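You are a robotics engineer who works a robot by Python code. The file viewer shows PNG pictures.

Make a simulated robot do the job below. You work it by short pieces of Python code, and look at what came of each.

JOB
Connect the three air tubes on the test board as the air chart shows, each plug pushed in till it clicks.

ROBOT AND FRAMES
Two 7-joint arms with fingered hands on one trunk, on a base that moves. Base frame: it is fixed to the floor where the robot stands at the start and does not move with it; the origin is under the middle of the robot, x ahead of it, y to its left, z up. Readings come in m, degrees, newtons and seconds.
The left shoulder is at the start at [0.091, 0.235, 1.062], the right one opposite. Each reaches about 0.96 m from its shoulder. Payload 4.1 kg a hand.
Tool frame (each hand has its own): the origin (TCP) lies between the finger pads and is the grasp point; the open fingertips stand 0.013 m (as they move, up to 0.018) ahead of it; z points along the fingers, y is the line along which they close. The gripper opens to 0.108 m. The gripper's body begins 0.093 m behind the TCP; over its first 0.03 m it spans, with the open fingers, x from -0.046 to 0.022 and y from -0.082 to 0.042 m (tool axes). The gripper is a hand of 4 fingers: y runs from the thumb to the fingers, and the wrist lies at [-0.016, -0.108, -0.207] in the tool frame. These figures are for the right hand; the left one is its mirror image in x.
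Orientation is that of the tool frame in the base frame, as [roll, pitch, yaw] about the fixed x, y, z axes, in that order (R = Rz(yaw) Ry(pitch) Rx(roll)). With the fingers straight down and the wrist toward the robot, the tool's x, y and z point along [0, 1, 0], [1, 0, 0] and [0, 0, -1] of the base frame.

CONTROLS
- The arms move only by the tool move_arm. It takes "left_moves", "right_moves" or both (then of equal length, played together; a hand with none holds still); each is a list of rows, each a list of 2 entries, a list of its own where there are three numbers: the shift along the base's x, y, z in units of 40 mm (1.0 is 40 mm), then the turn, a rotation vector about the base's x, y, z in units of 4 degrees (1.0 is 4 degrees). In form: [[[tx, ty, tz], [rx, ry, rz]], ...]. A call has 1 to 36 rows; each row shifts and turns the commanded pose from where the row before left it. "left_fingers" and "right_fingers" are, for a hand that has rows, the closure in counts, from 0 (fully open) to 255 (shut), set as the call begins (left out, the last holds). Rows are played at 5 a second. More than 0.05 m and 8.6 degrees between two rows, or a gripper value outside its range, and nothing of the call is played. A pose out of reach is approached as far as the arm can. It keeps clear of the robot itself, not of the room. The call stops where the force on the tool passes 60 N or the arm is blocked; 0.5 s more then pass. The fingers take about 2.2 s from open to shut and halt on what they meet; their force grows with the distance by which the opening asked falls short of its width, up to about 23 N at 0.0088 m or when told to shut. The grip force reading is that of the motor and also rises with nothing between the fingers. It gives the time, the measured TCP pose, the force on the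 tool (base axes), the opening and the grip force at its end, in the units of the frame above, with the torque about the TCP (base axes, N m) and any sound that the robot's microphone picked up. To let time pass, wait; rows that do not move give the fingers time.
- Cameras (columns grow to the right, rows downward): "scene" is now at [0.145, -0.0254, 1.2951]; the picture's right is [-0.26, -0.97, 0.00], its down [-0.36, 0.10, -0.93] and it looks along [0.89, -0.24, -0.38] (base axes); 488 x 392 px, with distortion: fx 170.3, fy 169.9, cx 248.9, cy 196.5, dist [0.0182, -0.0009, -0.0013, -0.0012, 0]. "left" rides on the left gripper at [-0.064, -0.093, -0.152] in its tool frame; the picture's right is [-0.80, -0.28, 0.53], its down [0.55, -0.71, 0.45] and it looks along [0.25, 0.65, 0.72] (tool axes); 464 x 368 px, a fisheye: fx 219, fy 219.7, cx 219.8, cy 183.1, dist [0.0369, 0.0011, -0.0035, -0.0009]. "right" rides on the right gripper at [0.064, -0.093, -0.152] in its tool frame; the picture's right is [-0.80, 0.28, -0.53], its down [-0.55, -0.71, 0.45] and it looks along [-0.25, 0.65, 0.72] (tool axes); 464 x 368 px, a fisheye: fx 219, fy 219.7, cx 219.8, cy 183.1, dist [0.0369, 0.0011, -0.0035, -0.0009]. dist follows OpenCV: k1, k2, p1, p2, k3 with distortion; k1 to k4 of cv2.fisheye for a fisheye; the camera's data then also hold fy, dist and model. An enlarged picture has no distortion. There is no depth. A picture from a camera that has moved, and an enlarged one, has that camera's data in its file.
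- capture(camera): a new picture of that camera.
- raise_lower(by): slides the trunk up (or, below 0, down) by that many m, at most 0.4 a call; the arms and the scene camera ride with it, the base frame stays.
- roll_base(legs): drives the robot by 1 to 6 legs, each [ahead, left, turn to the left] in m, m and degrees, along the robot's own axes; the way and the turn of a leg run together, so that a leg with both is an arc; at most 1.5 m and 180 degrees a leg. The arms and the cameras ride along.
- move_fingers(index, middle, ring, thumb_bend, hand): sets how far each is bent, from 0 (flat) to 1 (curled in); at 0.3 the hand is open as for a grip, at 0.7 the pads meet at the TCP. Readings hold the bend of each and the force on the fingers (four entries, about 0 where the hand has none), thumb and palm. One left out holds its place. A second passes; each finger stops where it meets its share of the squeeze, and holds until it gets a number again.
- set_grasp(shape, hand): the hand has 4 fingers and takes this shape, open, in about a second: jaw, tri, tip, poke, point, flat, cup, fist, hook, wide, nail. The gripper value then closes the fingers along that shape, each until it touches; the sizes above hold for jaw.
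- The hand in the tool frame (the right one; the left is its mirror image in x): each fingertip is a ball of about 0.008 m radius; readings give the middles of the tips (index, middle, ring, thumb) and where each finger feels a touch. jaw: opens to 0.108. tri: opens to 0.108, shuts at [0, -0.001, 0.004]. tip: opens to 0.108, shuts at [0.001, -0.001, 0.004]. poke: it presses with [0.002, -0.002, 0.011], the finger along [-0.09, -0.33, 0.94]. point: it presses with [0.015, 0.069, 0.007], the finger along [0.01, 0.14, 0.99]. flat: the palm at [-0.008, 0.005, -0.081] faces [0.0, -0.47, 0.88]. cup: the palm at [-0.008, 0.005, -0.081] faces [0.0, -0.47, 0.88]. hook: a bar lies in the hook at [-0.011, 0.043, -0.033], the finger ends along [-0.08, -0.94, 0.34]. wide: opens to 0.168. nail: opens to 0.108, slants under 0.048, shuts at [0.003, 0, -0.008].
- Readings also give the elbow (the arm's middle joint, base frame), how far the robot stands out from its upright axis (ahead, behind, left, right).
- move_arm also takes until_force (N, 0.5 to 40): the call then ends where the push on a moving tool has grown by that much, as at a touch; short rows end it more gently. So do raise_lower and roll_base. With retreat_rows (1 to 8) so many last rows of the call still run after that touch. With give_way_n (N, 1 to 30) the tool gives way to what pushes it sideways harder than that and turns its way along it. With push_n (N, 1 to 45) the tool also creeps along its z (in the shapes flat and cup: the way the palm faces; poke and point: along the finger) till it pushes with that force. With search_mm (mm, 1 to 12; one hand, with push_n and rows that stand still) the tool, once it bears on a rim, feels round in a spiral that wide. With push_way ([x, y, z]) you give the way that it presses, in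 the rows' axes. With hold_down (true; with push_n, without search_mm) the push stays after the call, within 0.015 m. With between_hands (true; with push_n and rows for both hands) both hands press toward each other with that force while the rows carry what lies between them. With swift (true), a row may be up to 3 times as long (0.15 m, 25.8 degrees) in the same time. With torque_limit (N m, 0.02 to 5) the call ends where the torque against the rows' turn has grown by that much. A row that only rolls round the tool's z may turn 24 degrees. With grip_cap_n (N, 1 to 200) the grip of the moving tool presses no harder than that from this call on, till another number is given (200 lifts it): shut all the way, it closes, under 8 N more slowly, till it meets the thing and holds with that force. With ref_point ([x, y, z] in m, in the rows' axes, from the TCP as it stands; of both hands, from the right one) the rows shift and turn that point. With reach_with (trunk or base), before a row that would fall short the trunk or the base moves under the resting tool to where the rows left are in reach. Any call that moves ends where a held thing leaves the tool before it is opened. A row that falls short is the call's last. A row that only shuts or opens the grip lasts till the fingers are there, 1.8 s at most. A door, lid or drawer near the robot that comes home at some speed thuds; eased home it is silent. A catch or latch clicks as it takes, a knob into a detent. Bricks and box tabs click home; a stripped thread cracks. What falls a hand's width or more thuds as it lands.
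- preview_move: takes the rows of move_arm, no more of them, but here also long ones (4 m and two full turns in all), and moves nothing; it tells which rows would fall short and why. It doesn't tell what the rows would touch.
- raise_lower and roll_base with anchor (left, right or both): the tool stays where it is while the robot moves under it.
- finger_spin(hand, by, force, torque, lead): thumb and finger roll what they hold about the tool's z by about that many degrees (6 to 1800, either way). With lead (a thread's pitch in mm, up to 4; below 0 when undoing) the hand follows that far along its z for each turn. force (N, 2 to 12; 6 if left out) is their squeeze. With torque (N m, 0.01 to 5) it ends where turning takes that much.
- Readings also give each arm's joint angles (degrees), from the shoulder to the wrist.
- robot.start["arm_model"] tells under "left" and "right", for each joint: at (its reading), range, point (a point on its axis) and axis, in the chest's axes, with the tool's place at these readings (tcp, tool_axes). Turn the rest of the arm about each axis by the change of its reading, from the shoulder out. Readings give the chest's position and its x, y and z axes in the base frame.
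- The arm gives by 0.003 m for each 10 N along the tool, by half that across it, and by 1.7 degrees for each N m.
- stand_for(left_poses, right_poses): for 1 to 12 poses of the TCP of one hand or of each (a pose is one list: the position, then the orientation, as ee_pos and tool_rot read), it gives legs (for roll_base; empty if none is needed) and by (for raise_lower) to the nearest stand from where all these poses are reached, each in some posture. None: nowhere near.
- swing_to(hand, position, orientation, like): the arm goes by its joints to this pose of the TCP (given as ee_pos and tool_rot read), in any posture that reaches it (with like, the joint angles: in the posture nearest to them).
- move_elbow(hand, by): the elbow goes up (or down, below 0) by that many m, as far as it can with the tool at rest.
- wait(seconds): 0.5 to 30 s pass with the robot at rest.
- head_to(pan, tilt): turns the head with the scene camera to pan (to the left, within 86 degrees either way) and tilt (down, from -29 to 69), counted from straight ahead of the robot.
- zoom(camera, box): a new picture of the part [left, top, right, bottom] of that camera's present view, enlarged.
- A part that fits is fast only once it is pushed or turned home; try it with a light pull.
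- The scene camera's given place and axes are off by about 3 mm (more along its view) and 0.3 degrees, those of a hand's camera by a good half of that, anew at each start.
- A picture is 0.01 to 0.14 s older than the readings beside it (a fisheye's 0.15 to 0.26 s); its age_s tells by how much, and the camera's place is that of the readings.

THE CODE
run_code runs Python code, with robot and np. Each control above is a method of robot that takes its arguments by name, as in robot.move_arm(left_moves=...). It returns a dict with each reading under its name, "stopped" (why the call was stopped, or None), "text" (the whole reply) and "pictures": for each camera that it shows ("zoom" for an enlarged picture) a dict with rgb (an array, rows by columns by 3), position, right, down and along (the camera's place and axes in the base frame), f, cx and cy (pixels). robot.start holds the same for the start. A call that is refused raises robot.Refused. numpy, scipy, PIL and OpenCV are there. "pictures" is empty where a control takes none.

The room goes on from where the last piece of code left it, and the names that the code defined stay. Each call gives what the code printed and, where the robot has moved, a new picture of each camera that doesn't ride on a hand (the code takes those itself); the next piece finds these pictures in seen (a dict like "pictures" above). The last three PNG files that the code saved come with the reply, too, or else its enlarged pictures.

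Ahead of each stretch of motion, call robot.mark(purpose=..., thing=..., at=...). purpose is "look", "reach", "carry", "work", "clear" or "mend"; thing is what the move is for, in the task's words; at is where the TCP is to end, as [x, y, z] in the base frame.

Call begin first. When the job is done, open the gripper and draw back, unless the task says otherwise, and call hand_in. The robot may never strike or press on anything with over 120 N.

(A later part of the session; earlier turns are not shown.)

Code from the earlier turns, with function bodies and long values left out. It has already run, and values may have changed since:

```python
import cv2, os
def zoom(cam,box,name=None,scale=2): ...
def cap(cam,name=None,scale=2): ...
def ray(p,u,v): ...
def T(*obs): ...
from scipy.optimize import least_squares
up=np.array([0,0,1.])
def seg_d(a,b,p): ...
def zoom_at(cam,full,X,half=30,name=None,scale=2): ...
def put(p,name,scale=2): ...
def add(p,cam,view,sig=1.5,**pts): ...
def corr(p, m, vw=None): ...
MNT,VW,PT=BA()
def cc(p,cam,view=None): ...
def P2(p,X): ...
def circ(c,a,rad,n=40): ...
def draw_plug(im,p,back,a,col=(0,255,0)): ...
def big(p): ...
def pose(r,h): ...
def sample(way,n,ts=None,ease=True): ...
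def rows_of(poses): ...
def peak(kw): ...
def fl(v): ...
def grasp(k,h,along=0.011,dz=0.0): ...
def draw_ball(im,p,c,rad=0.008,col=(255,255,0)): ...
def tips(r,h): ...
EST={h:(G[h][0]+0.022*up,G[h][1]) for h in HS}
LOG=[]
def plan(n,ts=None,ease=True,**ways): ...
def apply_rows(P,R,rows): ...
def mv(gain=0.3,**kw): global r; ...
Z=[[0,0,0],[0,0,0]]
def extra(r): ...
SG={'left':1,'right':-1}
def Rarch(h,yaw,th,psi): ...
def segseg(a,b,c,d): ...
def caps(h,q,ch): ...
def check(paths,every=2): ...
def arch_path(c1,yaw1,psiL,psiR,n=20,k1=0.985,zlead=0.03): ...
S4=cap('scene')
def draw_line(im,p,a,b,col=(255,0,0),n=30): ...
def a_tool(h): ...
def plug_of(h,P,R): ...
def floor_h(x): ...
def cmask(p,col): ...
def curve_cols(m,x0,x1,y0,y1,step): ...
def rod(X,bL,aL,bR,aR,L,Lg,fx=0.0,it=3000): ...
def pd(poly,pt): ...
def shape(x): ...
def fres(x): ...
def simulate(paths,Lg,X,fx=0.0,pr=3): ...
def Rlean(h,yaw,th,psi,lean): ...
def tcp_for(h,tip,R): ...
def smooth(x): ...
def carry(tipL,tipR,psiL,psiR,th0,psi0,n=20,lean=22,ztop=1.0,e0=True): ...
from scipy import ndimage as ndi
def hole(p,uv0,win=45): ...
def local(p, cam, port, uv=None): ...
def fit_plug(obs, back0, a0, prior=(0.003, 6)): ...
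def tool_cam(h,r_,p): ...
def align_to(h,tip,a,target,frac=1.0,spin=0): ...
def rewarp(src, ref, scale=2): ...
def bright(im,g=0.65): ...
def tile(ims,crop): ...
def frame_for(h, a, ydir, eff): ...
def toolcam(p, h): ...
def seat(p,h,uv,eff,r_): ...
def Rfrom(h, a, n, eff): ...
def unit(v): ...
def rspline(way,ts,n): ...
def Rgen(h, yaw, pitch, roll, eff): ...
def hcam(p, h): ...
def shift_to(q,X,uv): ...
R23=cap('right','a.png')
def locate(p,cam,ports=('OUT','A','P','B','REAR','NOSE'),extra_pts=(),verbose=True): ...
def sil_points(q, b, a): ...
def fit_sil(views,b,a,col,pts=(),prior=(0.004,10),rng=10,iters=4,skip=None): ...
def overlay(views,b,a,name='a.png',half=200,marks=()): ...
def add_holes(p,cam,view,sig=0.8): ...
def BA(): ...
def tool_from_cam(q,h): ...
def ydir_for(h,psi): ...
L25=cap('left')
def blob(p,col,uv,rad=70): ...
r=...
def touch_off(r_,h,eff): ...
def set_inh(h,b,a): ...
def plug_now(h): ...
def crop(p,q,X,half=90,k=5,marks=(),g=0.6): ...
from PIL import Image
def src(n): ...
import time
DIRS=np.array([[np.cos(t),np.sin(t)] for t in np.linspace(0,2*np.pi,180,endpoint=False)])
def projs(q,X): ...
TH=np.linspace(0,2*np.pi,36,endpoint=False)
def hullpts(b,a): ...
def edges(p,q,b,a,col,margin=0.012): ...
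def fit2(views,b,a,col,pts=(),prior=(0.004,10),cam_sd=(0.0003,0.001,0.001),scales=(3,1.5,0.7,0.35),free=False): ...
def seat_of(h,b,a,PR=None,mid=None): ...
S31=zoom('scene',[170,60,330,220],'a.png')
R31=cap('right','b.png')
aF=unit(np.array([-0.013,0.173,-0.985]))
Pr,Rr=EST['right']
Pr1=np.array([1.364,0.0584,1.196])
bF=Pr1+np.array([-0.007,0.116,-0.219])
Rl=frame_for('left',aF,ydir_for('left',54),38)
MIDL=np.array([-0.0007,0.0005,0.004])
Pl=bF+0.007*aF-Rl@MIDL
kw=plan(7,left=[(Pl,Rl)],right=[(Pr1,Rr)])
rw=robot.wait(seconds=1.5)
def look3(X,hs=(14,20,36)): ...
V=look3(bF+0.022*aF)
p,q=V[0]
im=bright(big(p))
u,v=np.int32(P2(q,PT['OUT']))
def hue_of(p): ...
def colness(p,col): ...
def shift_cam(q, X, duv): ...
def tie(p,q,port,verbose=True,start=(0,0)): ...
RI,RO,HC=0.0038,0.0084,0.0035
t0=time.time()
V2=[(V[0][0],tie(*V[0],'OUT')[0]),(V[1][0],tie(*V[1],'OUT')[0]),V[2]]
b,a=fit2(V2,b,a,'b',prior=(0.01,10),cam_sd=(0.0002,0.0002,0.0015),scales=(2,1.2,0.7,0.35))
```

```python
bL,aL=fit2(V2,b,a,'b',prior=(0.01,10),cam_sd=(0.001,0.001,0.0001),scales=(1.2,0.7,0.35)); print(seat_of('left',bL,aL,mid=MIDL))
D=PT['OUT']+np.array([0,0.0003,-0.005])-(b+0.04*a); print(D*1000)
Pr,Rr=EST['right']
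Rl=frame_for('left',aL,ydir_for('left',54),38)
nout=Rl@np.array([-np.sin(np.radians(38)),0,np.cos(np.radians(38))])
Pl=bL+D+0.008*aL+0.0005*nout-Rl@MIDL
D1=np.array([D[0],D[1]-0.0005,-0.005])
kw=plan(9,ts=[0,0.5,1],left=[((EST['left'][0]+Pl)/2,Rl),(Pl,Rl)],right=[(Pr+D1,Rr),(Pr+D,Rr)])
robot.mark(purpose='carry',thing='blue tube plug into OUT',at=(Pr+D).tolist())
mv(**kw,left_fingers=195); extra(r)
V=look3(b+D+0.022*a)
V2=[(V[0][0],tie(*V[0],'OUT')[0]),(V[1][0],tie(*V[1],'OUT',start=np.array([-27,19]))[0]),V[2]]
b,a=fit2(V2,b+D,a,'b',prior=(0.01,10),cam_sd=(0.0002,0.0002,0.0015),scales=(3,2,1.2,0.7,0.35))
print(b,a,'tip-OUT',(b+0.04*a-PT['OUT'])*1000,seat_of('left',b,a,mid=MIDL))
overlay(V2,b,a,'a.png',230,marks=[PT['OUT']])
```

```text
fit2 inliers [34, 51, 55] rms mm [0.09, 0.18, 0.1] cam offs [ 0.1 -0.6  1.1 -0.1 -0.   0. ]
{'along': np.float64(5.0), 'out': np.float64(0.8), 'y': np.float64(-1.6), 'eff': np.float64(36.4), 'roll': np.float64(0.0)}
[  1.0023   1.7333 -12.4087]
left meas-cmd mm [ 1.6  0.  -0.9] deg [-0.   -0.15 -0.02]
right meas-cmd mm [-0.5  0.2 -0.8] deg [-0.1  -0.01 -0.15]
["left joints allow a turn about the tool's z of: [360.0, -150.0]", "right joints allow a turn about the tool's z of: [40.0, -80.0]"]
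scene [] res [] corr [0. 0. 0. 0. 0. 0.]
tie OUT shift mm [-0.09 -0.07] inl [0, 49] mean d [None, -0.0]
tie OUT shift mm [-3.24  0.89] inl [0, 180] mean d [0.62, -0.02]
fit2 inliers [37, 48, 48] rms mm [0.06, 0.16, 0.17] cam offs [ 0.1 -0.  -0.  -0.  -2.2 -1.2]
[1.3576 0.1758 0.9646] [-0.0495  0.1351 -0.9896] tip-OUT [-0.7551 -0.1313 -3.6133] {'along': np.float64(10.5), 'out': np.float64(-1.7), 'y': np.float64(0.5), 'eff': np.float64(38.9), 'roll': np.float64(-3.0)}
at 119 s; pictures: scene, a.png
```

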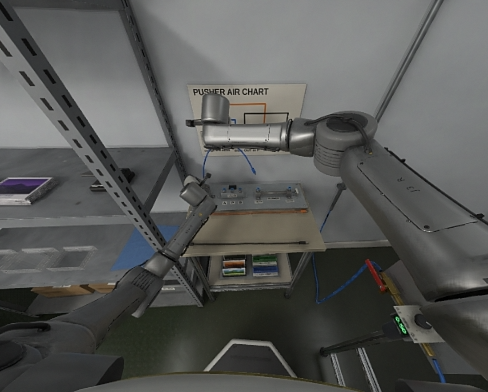

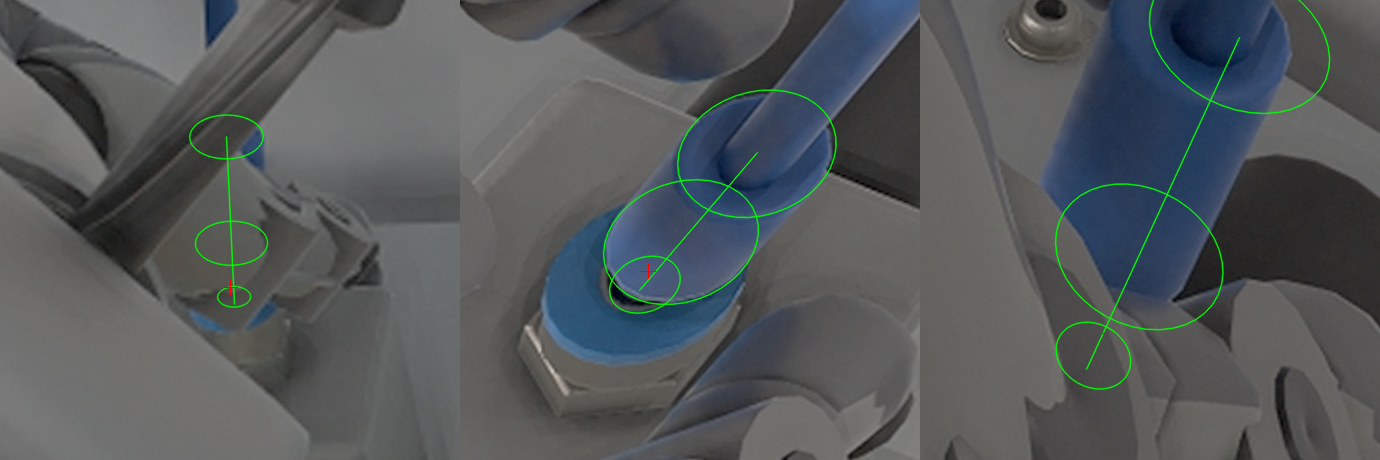

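```python
V=look3(b+0.015*a)
V2=[(V[0][0],V[0][1]),(V[1][0],tie(*V[1],'OUT',start=np.array([-27,10]))[0]),V[2]]
b,a=fit2(V2,b,a,'b',prior=(0.01,10),cam_sd=(0.0004,0.0002,0.003),scales=(3,2,1.2,0.7,0.35))
print(b,a,'tip-OUT',(b+0.04*a-PT['OUT'])*1000,seat_of('left',b,a,mid=MIDL))
overlay(V2,b,a,'a.png',230,marks=[PT['OUT']])
bL,aL=fit2(V2,b,a,'b',prior=(0.01,10),cam_sd=(0.002,0.002,0.0001),scales=(3,2,1.2,0.7,0.35)); print(bL,aL,seat_of('left',bL,aL,mid=MIDL))
overlay(V2,bL,aL,'b.png',230,marks=[PT['OUT']])
print(EST['left'][0],r['left_ee_pos'],V[2][0]['position'],V[2][1]['position'],r['left_fingertips'])
```

```text
scene [] res [] corr [0. 0. 0. 0. 0. 0.]
tie OUT shift mm [-3.83  1.49] inl [88, 135] mean d [0.18, 0.01]
fit2 inliers [38, 38, 55] rms mm [0.06, 0.18, 0.15] cam offs [-0.   0.1  0.  -0.  -2.4 -1. ]
[1.3581 0.1758 0.9645] [-0.0556  0.1308 -0.9898] tip-OUT [-0.5126 -0.2748 -3.6835] {'along': np.float64(10.5), 'out': np.float64(-1.3), 'y': np.float64(0.7), 'eff': np.float64(38.7), 'roll': np.float64(-3.4)}
fit2 inliers [38, 40, 58] rms mm [0.05, 0.16, 0.14] cam offs [ 2.6  0.2  4.5 -0.5 -0.  -0. ]
[1.3557 0.1775 0.9662] [-0.0339  0.139  -0.9897] {'along': np.float64(11.8), 'out': np.float64(-4.3), 'y': np.float64(1.2), 'eff': np.float64(39.5), 'roll': np.float64(-2.4)}
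[1.3551 0.177  0.9562] [1.3562, 0.177, 0.9556] [1.2455 0.111  1.0945] [1.2426 0.1106 1.093 ] [[-0.0014, 0.0202, 0.0033], [0.0087, -0.0036, -0.0515], [0.0265, -0.0083, -0.0585], [0.0013, -0.0209, 0.0026]]
at 119 s; pictures: a.png, b.png
```

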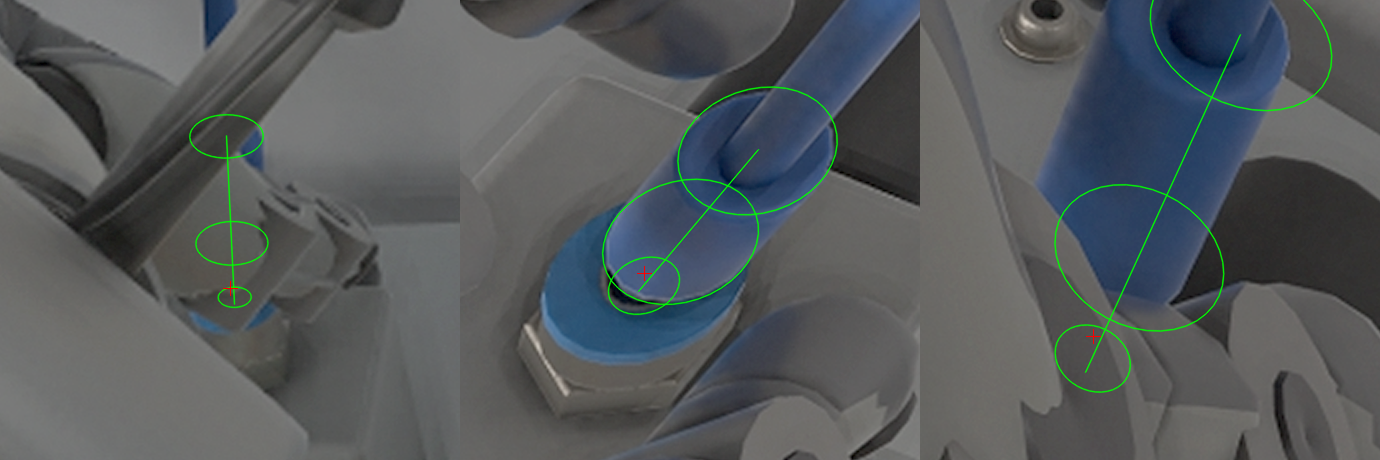

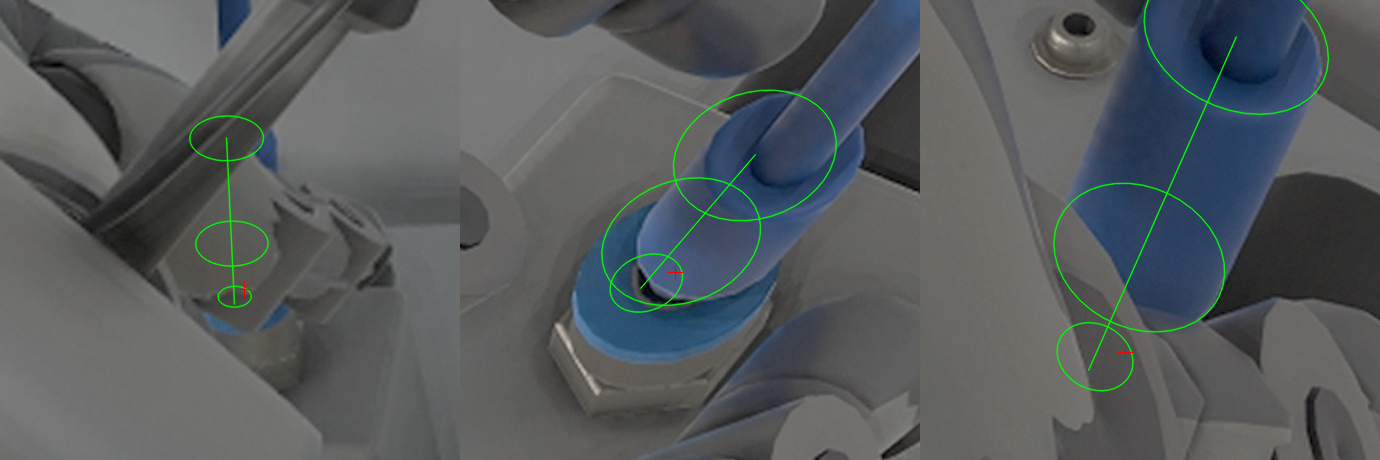

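```python
def nout_of(h,R,eff=38): return R@np.array([-SG[h]*np.sin(np.radians(eff)),0,np.cos(np.radians(eff))])
def brief(h):
    print('  t',r['t'],h,'pos',r[h+'_ee_pos'],'F',r[h+'_wrist_force'],'w',r[h+'_gripper_width'],'grip',r[h+'_grip_force'],'touch',r.get(h+'_touch'),'|',r['stopped'],[l for l in r['text'].split('\n') if 'heard' in l or 'sound' in l])
print(SG)
Rl=frame_for('left',aL,ydir_for('left',54),38)
Pl=bL+0.008*aL+0.0005*nout_of('left',Rl)-Rl@MIDL
print((Pl-EST['left'][0])*1000)
robot.mark(purpose='reach',thing='blue tube plug in OUT',at=Pl.tolist())
mv(gain=0,**plan(3,left=[(Pl,Rl)]),left_fingers=203)
mv(gain=0,left_moves=[Z]*3,left_fingers=255,grip_cap_n=8); brief('left')
# straighten over the hole and slide down
g=b+0.008*a; lat=PT['OUT']-g; lat[2]=0
Rv=frame_for('left',-up,ydir_for('left',54),38)
G=EST['left'][0]+EST['left'][1]@MIDL
Pr,Rr=EST['right']
robot.mark(purpose='work',thing='push blue plug into OUT',at=(G+lat-0.015*up-Rv@MIDL).tolist())
kw=plan(7,ts=[0,0.55,1],left=[(G+lat-0.002*up-Rv@MIDL,Rv),(G+lat-0.009*up-Rv@MIDL,Rv)],right=[(Pr+lat-0.004*up,Rr),(Pr+lat-0.014*up,Rr)])
mv(gain=0,**kw,until_force=6); brief('left')
mv(gain=0,left_moves=[Z]+[[[0,0,-0.05],[0,0,0]]]*4+[Z],left_fingers=255,grip_cap_n=200,until_force=22); brief('left')
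V=look3(PT['OUT']+0.012*up)
V2=[(V[0][0],V[0][1]),(V[1][0],tie(*V[1],'OUT',start=np.array([-27,10]))[0]),V[2]]
b,a=fit2(V2,PT['OUT']+0.026*up,-up,'b',prior=(0.005,5),cam_sd=(0.0004,0.0004,0.003),scales=(3,2,1.2,0.7,0.35))
print(b,a,'tip-OUT',(b+0.04*a-PT['OUT'])*1000,seat_of('left',b,a,mid=MIDL))
overlay(V2,b,a,'a.png',230,marks=[PT['OUT']])
```

```text
{'left': 1, 'right': -1}
[-2.5211  2.4639  4.2474]
left meas-cmd mm [ 1.  -0.9  0.1] deg [-0.04  0.08  0.25]
right meas-cmd mm [-0.4  0.2 -0.3] deg [-0.07 -0.   -0.11]
left meas-cmd mm [ 0.9 -0.8 -0.1] deg [-0.04  0.08  0.25]
right meas-cmd mm [-0.4  0.2 -0.3] deg [ 0.03  0.   -0.11]
  t 121.3 left pos [1.3534, 0.1786, 0.9604] F [-0.6, -0.3, 0.3] w 0.009 grip 8.6 touch [[-0.0005, 0.0072, 0.0034], None, None, [-0.0003, -0.0055, 0.0039]] | None []
left meas-cmd mm [ 0.5 -0.5  3.2] deg [-0.1  -0.17  0.  ]
right meas-cmd mm [0.6 0.5 2.9] deg [ 0.03  0.   -0.01]
  t 123.4 left pos [1.3517, 0.1837, 0.9544] F [0.4, 0.4, 0.7] w 0.0096 grip 7.7 touch [[-0.001, 0.0073, 0.0043], None, None, [-0.0015, -0.0054, 0.0042]] | stopped in row 7 (left hand): the force on the tool changed by as much as was asked; the commanded pose now lies on the row's line, as far along as the tool got []
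left meas-cmd mm [0.4 0.2 5.8] deg [ 0.01 -0.35 -0.06]
right meas-cmd mm [-0.3 -1.4  0.2] deg [ 0. -0.  0.]
  t 125.1 left pos [1.3521, 0.1839, 0.9522] F [-0.8, 0.5, 7.0] w 0.008 grip 23.4 touch [[-0.0024, 0.0071, 0.0042], None, None, [-0.0001, -0.0056, 0.0035]] | None []
scene [] res [] corr [0. 0. 0. 0. 0. 0.]
tie OUT shift mm [-6.82 -3.81] inl [30, 0] mean d [0.01, None]
fit2 inliers [30, 30, 37] rms mm [0.2, 0.26, 0.16] cam offs [-1.8  0.3  1.2  0.5 -2.4 -1.4]
[1.3566 0.18   0.9606] [ 0.1418  0.0263 -0.9895] tip-OUT [ 5.8948 -0.2822 -7.6249] {'along': np.float64(10.1), 'out': np.float64(3.4), 'y': np.float64(-0.7), 'eff': np.float64(43.8), 'roll': np.float64(5.2)}
at 125 s; pictures: scene, a.png
```

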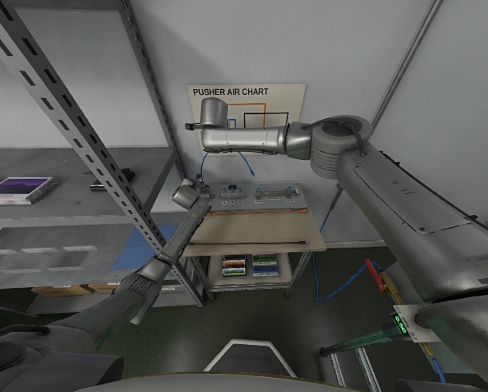

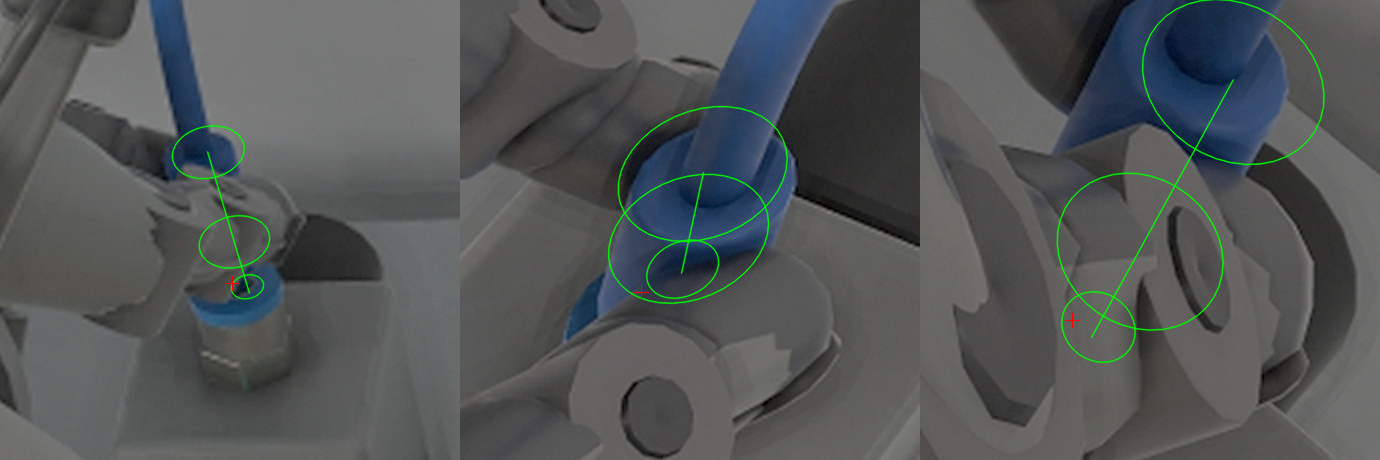

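```python
print(LOG[-2]['text'][:900]); print('------'); print(LOG[-1]['text'])
for (p,q),n in zip(V,'abc'): Image.fromarray(bright(big(p))).save(n+'.png')
```

```text
t: 123.4
left_ee_pos: [1.3517, 0.1837, 0.9544]
left_tool_rot: [-180.0, 52.2, 150.0]
left_wrist_force: [0.4, 0.4, 0.7]
left_ft_torque: [0.06, -0.03, 0.01]
left_gripper_width: 0.0096
left_grip_force: 7.7
left_shape: tip
left_bend: [0.67, 1.0, 1.0, 0.67]
left_finger forces: [7.3, 0.0, 0.0, 0.0, 7.0, 0.0]
left_fingertips: [[-0.0018, 0.0115, 0.0048], [0.0088, -0.0019, -0.0633], [0.0274, -0.0036, -0.0701], [0.0001, -0.0119, 0.003]]
left_touch: [[-0.001, 0.0073, 0.0043], -, -, [-0.0015, -0.0054, 0.0042]]
left_joint angles: [24.3, 17.3, -15.5, 86.1, -14.0, -54.6, 108.0]
left_elbow: [0.8227, 0.2314, 0.9805]
right_ee_pos: [1.364, 0.0652, 1.1722]
right_tool_rot: [165.0, -0.1, 94.0]
right_wrist_force: [0.3, 0.3, -1.5]
right_ft_torque: [0.01, -0.02, 0.05]
right_gripper_width: 0.0
right_grip_force: 7.6
right_shape: tip
right_bend: [0.68, 1.0, 1.0, 0.7]
right_finger forces: [0.1, 0.0, 0.0, 0.0, 0.0, 0.
------
t: 125.1
left_ee_pos: [1.3521, 0.1839, 0.9522]
left_tool_rot: [179.7, 52.5, 149.7]
left_wrist_force: [-0.8, 0.5, 7.0]
left_ft_torque: [0.03, 0.0, 0.02]
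left_gripper_width: 0.008
left_grip_force: 23.4
left_shape: tip
left_bend: [0.67, 1.0, 1.0, 0.67]
left_finger forces: [22.3, 0.0, 0.0, 0.1, 23.2, 0.0]
left_fingertips: [[-0.0016, 0.0107, 0.0036], [0.0088, -0.0019, -0.0633], [0.0267, -0.0052, -0.0713], [-0.0011, -0.0108, 0.0027]]
left_touch: [[-0.0024, 0.0071, 0.0042], -, -, [-0.0001, -0.0056, 0.0035]]
left_joint angles: [24.2, 17.1, -15.4, 85.3, -14.4, -53.4, 108.2]
left_elbow: [0.8216, 0.2311, 0.9808]
right_ee_pos: [1.3637, 0.0638, 1.1724]
right_tool_rot: [165.0, -0.1, 94.0]
right_wrist_force: [0.0, 0.1, 0.0]
right_ft_torque: [0.0, 0.0, 0.0]
right_gripper_width: 0.0
right_grip_force: 7.9
right_shape: tip
right_bend: [0.68, 1.0, 1.0, 0.7]
right_finger forces: [0.0, 0.0, 0.1, 0.1, 0.1, 0.0]
right_fingertips: [[0.0018, 0.0041, 0.0048], [-0.0089, -0.002, -0.0642], [-0.0269, -0.005, -0.0709], [0.0009, -0.0076, 0.0037]]
right_joint angles: [95.6, 12.2, -84.7, 65.8, 45.8, -66.1, 83.7]
right_elbow: [1.029, -0.2561, 1.3451]
left joints allow a turn about the tool's z of: [350.0, -150.0]
trunk travel left (down, up): [-0.811, 0.129]
robot x, y, heading: [0.5596, -0.1026, 0.0]
stands out: [0.833, 0.289, 0.405, 0.309]
chest position: [0.5635, -0.0995, 1.3046]
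chest axes: [[1.0, 0.0016, -0.0037], [-0.0016, 1.0, -0.001], [0.0037, 0.001, 1.0]]
head pan, tilt: [3.1, 44.0]
at 125 s; pictures: a.png, b.png, c.png
```

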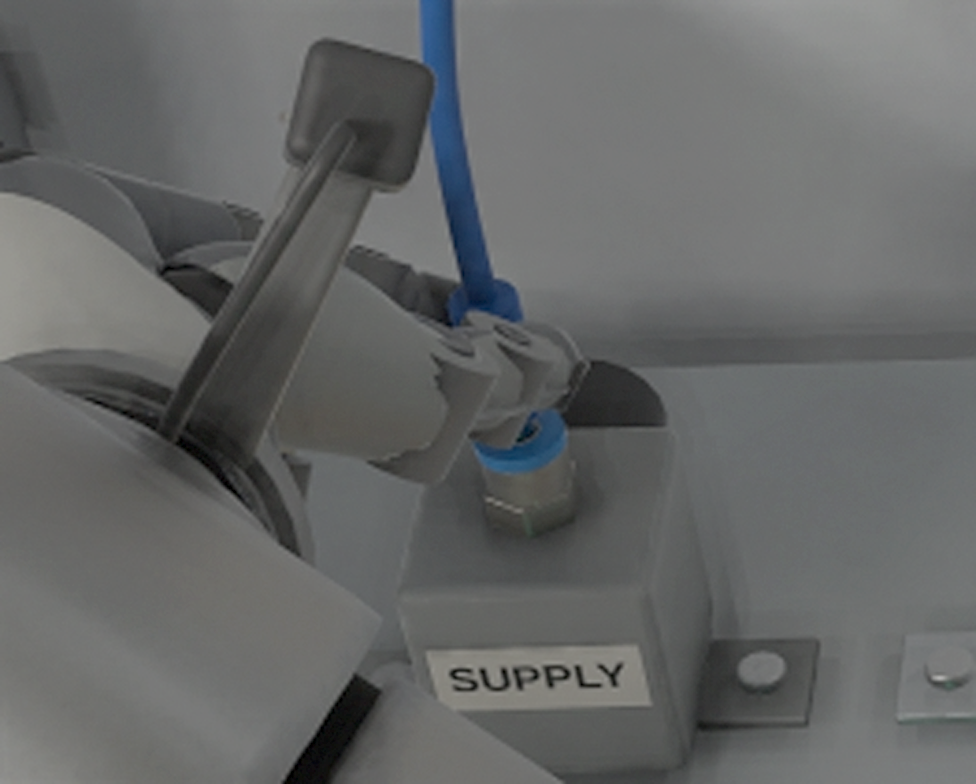

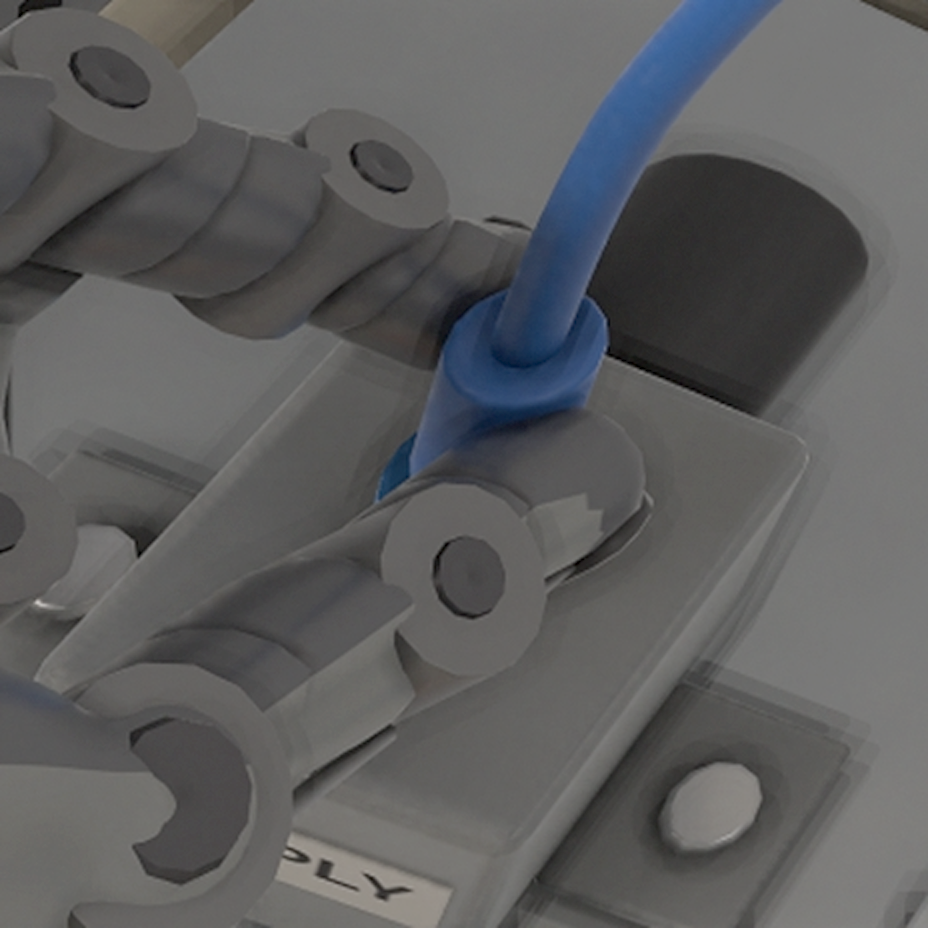

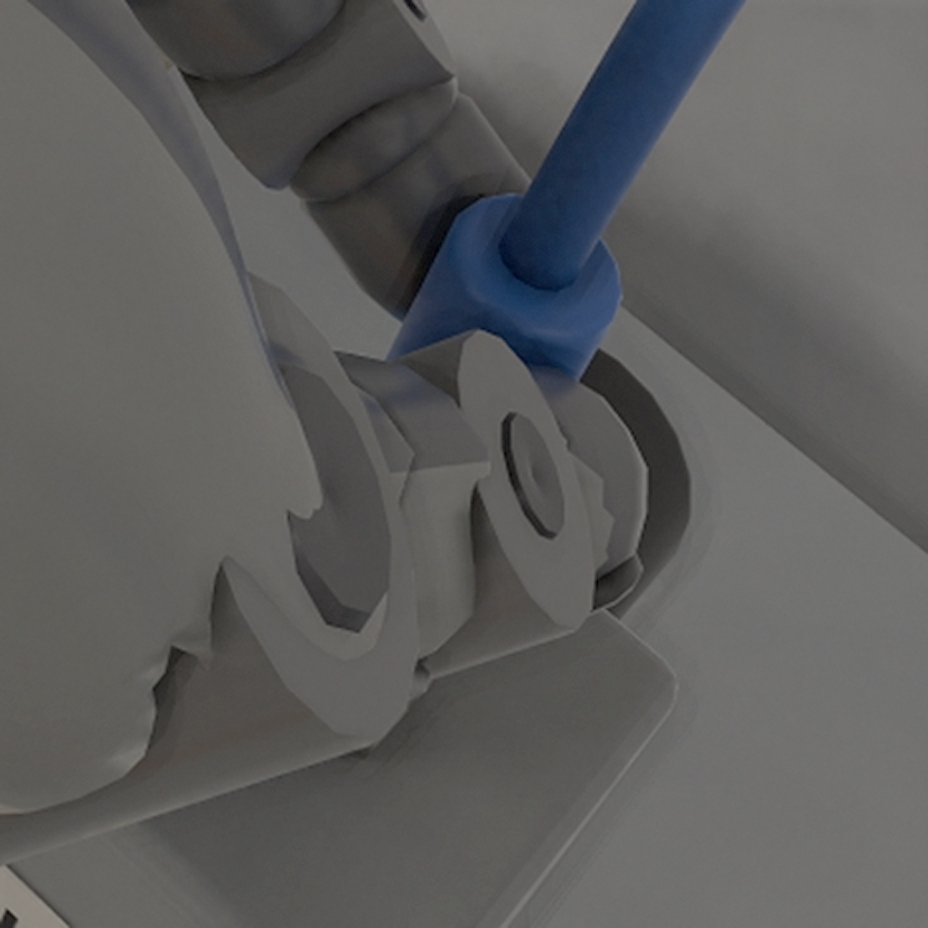

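```python
mv(gain=0,left_moves=[[[0,0,-0.0625],[0,0,0]]]*4+[Z],until_force=16); brief('left'); extra(r)
V=look3(PT['OUT']+0.012*up)
ims=[bright(big(p))[150:650,250:750] for p,q in V]; Image.fromarray(np.hstack(ims)).save('a.png')
```

```text
left meas-cmd mm [-0.6  0.4  3.9] deg [-0.1  -0.17 -0.1 ]
right meas-cmd mm [-0.7 -1.7  0.5] deg [ 0.01 -0.1  -0.  ]
  t 126.6 left pos [1.3515, 0.1843, 0.9461] F [-0.6, -1.4, 13.1] w 0.008 grip 22.9 touch [[-0.0022, 0.0063, 0.0036], None, None, [-0.001, -0.0062, 0.0037]] | None ['heard: snap']
["left joints allow a turn about the tool's z of: [350.0, -150.0]", 'heard: snap']
scene [] res [] corr [0. 0. 0. 0. 0. 0.]
at 127 s; pictures: scene, a.png
```

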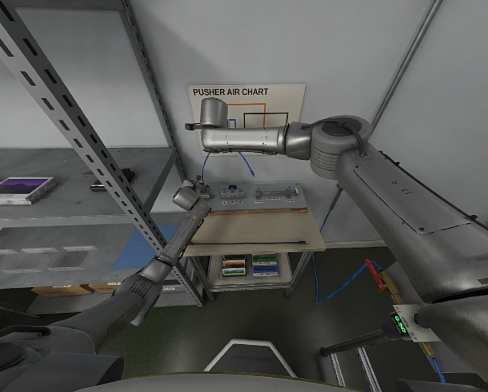

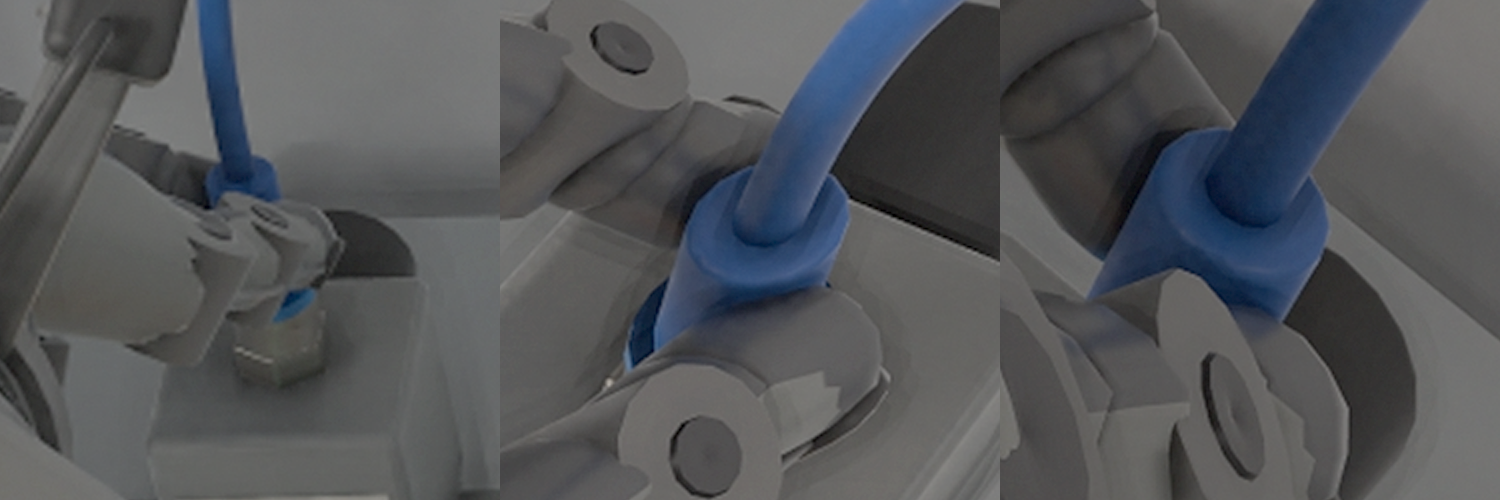

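```python
S32=zoom('scene',[195,130,275,210],'a.png'); R32=cap('right','b.png')
qS31=cc(S31,'scene'); 
EST_save=dict(EST); EST['right']=(np.array([1.3445,0.0597,1.19]),EST['right'][1]); qR31=hcam(R31,'right'); EST.update(EST_save)
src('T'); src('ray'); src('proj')
Xb=T((qS31,497,535),(qR31,468,624)); print(Xb)
print(EST)
```

```text
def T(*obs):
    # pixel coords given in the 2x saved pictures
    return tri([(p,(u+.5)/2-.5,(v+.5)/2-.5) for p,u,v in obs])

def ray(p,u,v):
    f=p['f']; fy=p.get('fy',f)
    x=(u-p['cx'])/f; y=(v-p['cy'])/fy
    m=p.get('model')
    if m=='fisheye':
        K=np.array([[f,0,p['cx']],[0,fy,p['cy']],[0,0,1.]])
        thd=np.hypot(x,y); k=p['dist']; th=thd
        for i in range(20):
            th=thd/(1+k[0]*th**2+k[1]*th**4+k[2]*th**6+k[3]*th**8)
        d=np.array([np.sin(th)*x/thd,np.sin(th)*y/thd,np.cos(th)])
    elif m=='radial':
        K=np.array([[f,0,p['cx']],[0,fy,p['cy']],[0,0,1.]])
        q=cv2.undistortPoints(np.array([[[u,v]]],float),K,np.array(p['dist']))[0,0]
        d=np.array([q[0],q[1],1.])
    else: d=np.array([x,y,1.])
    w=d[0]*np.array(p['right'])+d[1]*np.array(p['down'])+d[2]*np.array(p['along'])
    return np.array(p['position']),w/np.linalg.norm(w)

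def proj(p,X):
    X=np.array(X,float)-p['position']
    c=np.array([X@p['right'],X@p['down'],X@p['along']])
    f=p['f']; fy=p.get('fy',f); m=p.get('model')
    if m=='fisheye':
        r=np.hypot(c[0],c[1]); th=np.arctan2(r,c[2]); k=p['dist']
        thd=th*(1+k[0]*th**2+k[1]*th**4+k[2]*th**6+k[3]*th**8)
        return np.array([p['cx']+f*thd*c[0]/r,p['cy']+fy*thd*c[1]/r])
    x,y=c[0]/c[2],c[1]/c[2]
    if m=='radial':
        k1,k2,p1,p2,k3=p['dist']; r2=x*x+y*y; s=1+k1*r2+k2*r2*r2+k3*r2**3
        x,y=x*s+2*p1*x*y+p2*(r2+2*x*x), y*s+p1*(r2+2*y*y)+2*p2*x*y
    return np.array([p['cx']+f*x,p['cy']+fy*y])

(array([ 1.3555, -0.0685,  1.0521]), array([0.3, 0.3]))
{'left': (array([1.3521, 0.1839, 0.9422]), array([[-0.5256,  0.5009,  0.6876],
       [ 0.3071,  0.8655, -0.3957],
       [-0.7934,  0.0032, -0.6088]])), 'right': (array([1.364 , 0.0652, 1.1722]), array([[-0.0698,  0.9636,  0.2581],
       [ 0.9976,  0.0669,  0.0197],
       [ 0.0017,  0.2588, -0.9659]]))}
at 127 s; pictures: a.png, b.png
```

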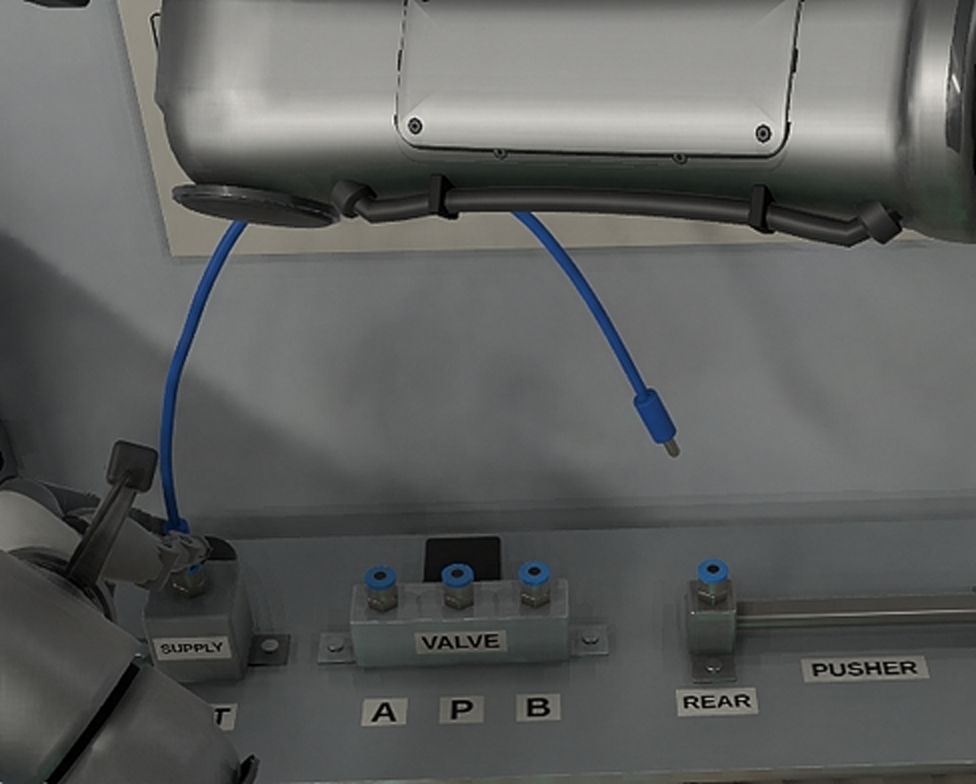

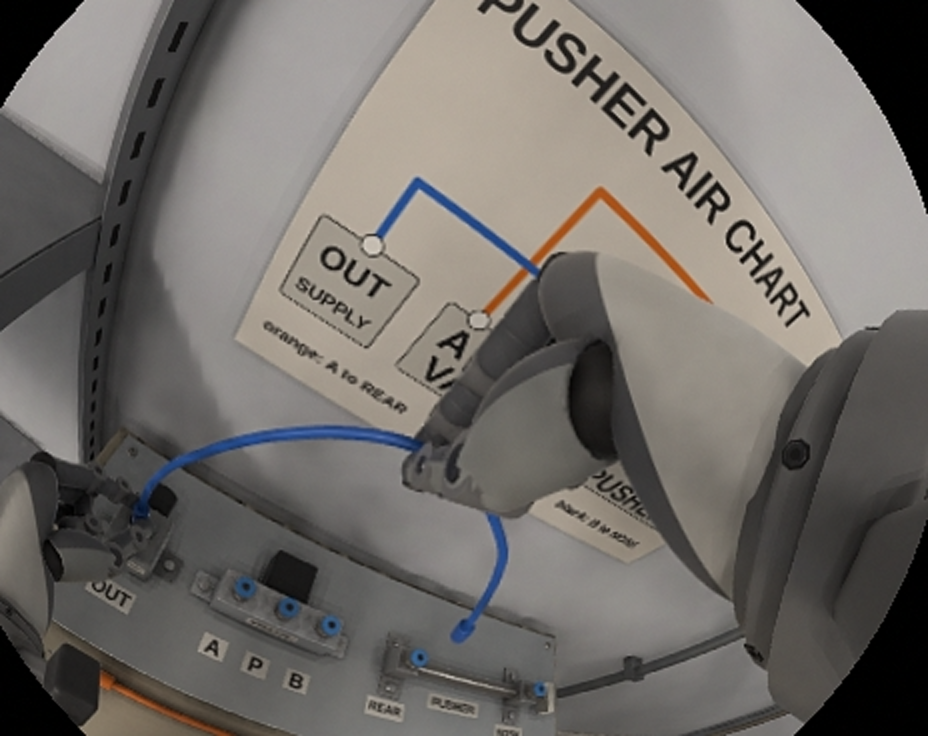

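```python
from scipy.optimize import minimize
LT=0.464; NS=32; ls=LT/NS
# plane coordinates: u along the port row toward the right, z up. th = tangent angle of [plug1, segments..., plug2]
LEN=np.r_[0.04,[ls]*NS,0.04]
def shape(th,p0):
    d=np.c_[np.cos(th),np.sin(th)]*LEN[:,None]; return np.vstack([p0,p0+np.cumsum(d,0)])
def wts(s):
    # weights of each link's vector for the material point s (from the first sleeve's back)
    return np.clip((s+0.04-np.r_[0,np.cumsum(LEN)[:-1]])/LEN,0,1)
def solve(th0,p0,par,clamp0=None,pins=(),clamp1=None,free0=False):
    B,W=par   # B = EI/w (m^3), W = plug weight in metres of tube
    m=np.r_[W,[ls]*NS,W]; com=np.r_[0.6,[0.5]*NS,0.4]; aft=m[::-1].cumsum()[::-1]-m; gw=(aft+m*com)*LEN
    k=B/np.r_[ls/2,[ls]*(NS-1),ls/2]; n=NS+2; sc=1/1e-2
    def E(x):
        th=x[:n]; d=np.diff(th); e=0.5*(k*d*d).sum()+gw@np.sin(th)+(m.sum()*x[n+1]*0.1 if free0 else 0)
        g=gw*np.cos(th); g[:-1]-=k*d; g[1:]+=k*d
        return e*sc,np.r_[g,0,m.sum()*0.1 if free0 else 0]*sc
    cons=[]
    def lin(i,v): 
        e=np.zeros(n+2); e[i]=1; return dict(type='eq',fun=lambda x:x[i]-v,jac=lambda x:e)
    if not free0: cons+=[lin(n,0),lin(n+1,0)]
    if clamp0 is not None: cons.append(lin(0,clamp0))
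    if clamp1 is not None: cons.append(lin(n-1,clamp1))
    for s,X in pins:
        w=wts(s)*LEN
        cons.append(dict(type='eq',fun=lambda x,w=w,X=X:10*(p0+0.1*x[n:]+[w@np.cos(x[:n]),w@np.sin(x[:n])]-X),
            jac=lambda x,w=w:10*np.array([np.r_[-w*np.sin(x[:n]),0.1,0],np.r_[w*np.cos(x[:n]),0,0.1]])))
    s_=minimize(E,np.r_[th0,0,0],jac=True,constraints=cons,method='SLSQP',options=dict(maxiter=300,ftol=1e-11))
    x=s_.x; J=np.vstack([np.atleast_2d(c['jac'](x)) for c in cons]); lam=np.linalg.lstsq(J.T,E(x)[1],rcond=None)[0]
    solve.F=lam[len(lam)-2*len(pins):].reshape(-1,2)*10/sc if pins else None   # force of each pin on the tube, in metres of tube
    return x[:n],shape(x[:n],p0+0.1*x[n:])
TH0=np.r_[1.4,np.linspace(1.4,-1.2,NS),-1.2]
# current shape from the head picture, in the plane through OUT and the free plug
qS32=locate(S32,'scene')
Xb2=T((qS32,648,396),(hcam(R32,'right'),468,624)); print(Xb2); Xb2=Xb2[0]
ud=unit((Xb2-PT['OUT'])*[1,1,0]); nrm=np.cross(ud,up)
def onplane(q,u,v,O=PT['OUT'],nrm=nrm):
    o,d=ray(q,(u-.5)/2,(v-.5)/2); return o+d*((O-o)@nrm)/(d@nrm)
def pl2(X,O=PT['OUT'],ud=ud): return np.array([(X-O)@ud,X[2]-O[2]])
C=colness(S32,'b')>0.5; obs=[]
for v in range(235,510,22):
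    xs=np.nonzero(C[v,100:300])[0]
    if len(xs): obs.append(pl2(onplane(qS32,100+xs.mean(),v)))
for v in range(222,385,20):
    xs=np.nonzero(C[v,480:700])[0]
    if len(xs): obs.append(pl2(onplane(qS32,480+xs.mean(),v)))
obs=np.array(obs); bk=pl2(Xb2); tp=pl2(onplane(qS32,675,454)); ring=pl2(EST['right'][0]); print(ring,bk,tp,np.linalg.norm(tp-bk),ud)
def dpoly(P_,o):
    A=P_[:-1]; D=P_[1:]-A; t=np.clip(((o[:,None]-A)*D).sum(2)/(D*D).sum(1),0,1); return np.linalg.norm(A+t[...,None]*D-o[:,None],axis=2).min(1)
def res(x):
    par=(np.exp(x[0]),np.exp(x[1])); s1,s2,zn=x[2:]
    th,P_=solve(TH0,np.array([-0.12,-0.26]),par,pins=[(s1,np.array([0,zn]))],free0=True)
    r1=np.r_[(P_[1]-[-0.1155,-0.2195])/0.002,(np.degrees(th[0])-79.3)/1,(P_[-2]-[0.1285,-0.138])/0.003]
    th,P_=solve(TH0,np.array([0,-0.015]),par,clamp0=np.pi/2,pins=[(s2,ring+[0,zn])]); res.th=th; res.P=P_
    return np.r_[r1,dpoly(P_,obs)/0.002,(P_[-2]-bk)/0.002,(P_[-1]-tp)/0.002,(zn-0.005)/0.003]
s_=least_squares(res,[np.log(0.003),np.log(0.15),0.26,0.26,0.005],diff_step=1e-3,x_scale=[1,1,.05,.05,.02]); print(s_.x,np.exp(s_.x[:2]),s_.fun.round(1)); res(s_.x); print(solve.F,np.degrees(res.th[-1]))
PAR=tuple(np.exp(s_.x[:2])); SRING=s_.x[3]; ZN=s_.x[4]; THC=res.th
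```

```text
scene ['A', 'P', 'B', 'REAR'] res [-0.2  0.2 -0.1 -0.2  0.4  0.1 -0.1 -0.1] corr [ 0.1  0.  -0.  -0.1  0.1 -0.1]
(array([ 1.3773, -0.066 ,  1.0311]), array([0.3, 0.3]))
[0.1164 0.2436] [0.2482 0.1025] [0.2626 0.0663] 0.03887103702175702 [ 0.0844 -0.9964  0.    ]
[-5.8839 -1.439   0.2616  0.2601 -0.0031] [0.0028 0.2372] [ 1.  -0.7  1.8 -0.1 -1.4  1.2  1.1  1.   1.   0.9  0.4  0.2  0.5  0.5  0.6  0.6  0.5  0.2  0.6  0.7  0.8  0.7  0.7  0.6  0.6  0.4  0.4 -0.7 -0.1 -0.5 -0.6
 -2.7]
[[0.164  1.1233]] -68.51863541158504
at 127 s; pictures: none, as the robot has not moved
```

```python
th,P_=solve(THC,np.array([0,-0.015]),PAR,clamp0=np.pi/2); print('no ring: tip',P_[-1],'tilt',np.degrees(th[-1])+90,'apex',P_[P_[:,1].argmax()]); THF=th
def ring_for(target,s,th0,guess):
    st={'th':th0}
    def f(X):
        th,P_=solve(st['th'],np.array([0,-0.015]),PAR,clamp0=np.pi/2,pins=[(s,X)]); st['th']=th; st['P']=P_; return (P_[-1]-target)*100
    s_=least_squares(f,guess,diff_step=None,x_scale=0.01,jac=lambda X:np.array([(f(X+0.001*e)-f(X-0.001*e))/0.002 for e in np.eye(2)]).T); f(s_.x)
    th=st['th']; i=int(s/ls)+1; t=np.array([np.cos(th[i]),np.sin(th[i])]); n=np.array([-t[1],t[0]]); F=solve.F[0]
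    return s_.x,th,st['P'],np.degrees(th[i]),F@n,F@t,np.abs(s_.fun).max()*10
for nm,p1,p2 in (('blue','OUT','P'),('orange','A','REAR'),('black','B','NOSE')):
    tg=np.array([np.linalg.norm((PT[p2]-PT[p1])[:2]),PT[p2][2]-PT[p1][2]+0.002]); print(nm,tg)
    th=THF
    for s in (0.14,0.18,0.22,0.26,0.30,0.34,0.38,0.42):
        th_,Pp=solve(THF,np.array([0,-0.015]),PAR,clamp0=np.pi/2,pins=[(LT+0.04,tg)]); g=np.array([0,-0.015])+np.c_[np.cos(th_),np.sin(th_)].T@(wts(s)*LEN)
        X,th,P_,ang,Fn,Ft,e=ring_for(tg,s,th_,g)
        print('  s %.2f ring'%s,X.round(3),'tangent %.0f Fn %.2f Ft %.2f tip tilt %.1f err %.1f'%(ang,Fn,Ft,np.degrees(th[-1])+90,e))
    print('  pinned tip: tilt',np.degrees(th_[-1])+90,'apex',Pp[Pp[:,1].argmax()])
```

```text
no ring: tip [ 0.1443 -0.3435] tilt 1.3125595260321035 apex [0.0387 0.0606]
blue [ 0.1452 -0.0121]
  s 0.14 ring [-0.045  0.207] tangent -2054 Fn -21.76 Ft -69.53 tip tilt -1073.4 err 107.1
  s 0.18 ring [0.094 0.165] tangent 1135 Fn 2.30 Ft 177.79 tip tilt 1414.2 err 88.7
  s 0.22 ring [0.009 0.212] tangent 1 Fn 0.28 Ft -0.45 tip tilt 12.9 err 0.0
  s 0.26 ring [0.046 0.203] tangent -23 Fn -0.00 Ft -0.48 tip tilt 13.1 err 0.0
  s 0.30 ring [0.08  0.179] tangent -50 Fn -0.18 Ft -0.47 tip tilt 12.4 err 0.0
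  s 0.34 ring [0.108 0.147] tangent -69 Fn -0.26 Ft -0.45 tip tilt 10.3 err 0.0
  s 0.38 ring [0.131 0.111] tangent -82 Fn -0.30 Ft -0.44 tip tilt 5.8 err 0.0
  s 0.42 ring [0.149 0.072] tangent -93 Fn -0.33 Ft -0.44 tip tilt -2.7 err 0.0
  pinned tip: tilt -58.43535264496384 apex [0.1309 0.1735]
orange [0.182  0.0003]
  s 0.14 ring [-0.122  0.277] tangent 17657917673 Fn 52522787.83 Ft -10467903449.73 tip tilt 17657382303.3 err 19.9
  s 0.18 ring [0.002 0.171] tangent 437 Fn 6.08 Ft 24.45 tip tilt 375.9 err 0.0
  s 0.22 ring [0.041 0.219] tangent 5 Fn 0.70 Ft -0.26 tip tilt 13.6 err 0.0
  s 0.26 ring [0.076 0.211] tangent -18 Fn 0.21 Ft -0.46 tip tilt 14.2 err 0.0
  s 0.30 ring [0.108 0.188] tangent -45 Fn -0.04 Ft -0.49 tip tilt 14.3 err 0.0
  s 0.34 ring [0.134 0.157] tangent -63 Fn -0.16 Ft -0.48 tip tilt 13.3 err 0.0
  s 0.38 ring [0.156 0.122] tangent -75 Fn -0.21 Ft -0.46 tip tilt 10.6 err 0.0
  s 0.42 ring [0.174 0.084] tangent -84 Fn -0.24 Ft -0.46 tip tilt 5.0 err 0.0
  pinned tip: tilt -32.12504541741487 apex [0.136  0.1973]
black [0.2677 0.0002]
  s 0.14 ring [-0.007  0.309] tangent 85 Fn 0.25 Ft 233.62 tip tilt 49.7 err 84.3
  s 0.18 ring [0.083 0.201] tangent 69 Fn -0.37 Ft -33.73 tip tilt 10.1 err 36.5
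  s 0.22 ring [0.115 0.206] tangent 16 Fn 2.31 Ft 2.06 tip tilt 15.3 err 0.0
  s 0.26 ring [0.149 0.201] tangent -8 Fn 0.73 Ft -0.08 tip tilt 16.3 err 0.0
  s 0.30 ring [0.178 0.18 ] tangent -35 Fn 0.30 Ft -0.42 tip tilt 17.6 err 0.0
  s 0.34 ring [0.202 0.15 ] tangent -52 Fn 0.09 Ft -0.48 tip tilt 18.7 err 0.0
  s 0.38 ring [0.223 0.116] tangent -63 Fn -0.02 Ft -0.49 tip tilt 19.0 err 0.0
  s 0.42 ring [0.241 0.08 ] tangent -69 Fn -0.06 Ft -0.48 tip tilt 18.1 err 0.0
  pinned tip: tilt 8.401836278607362 apex [0.12   0.1946]
at 127 s; pictures: none, as the robot has not moved
```

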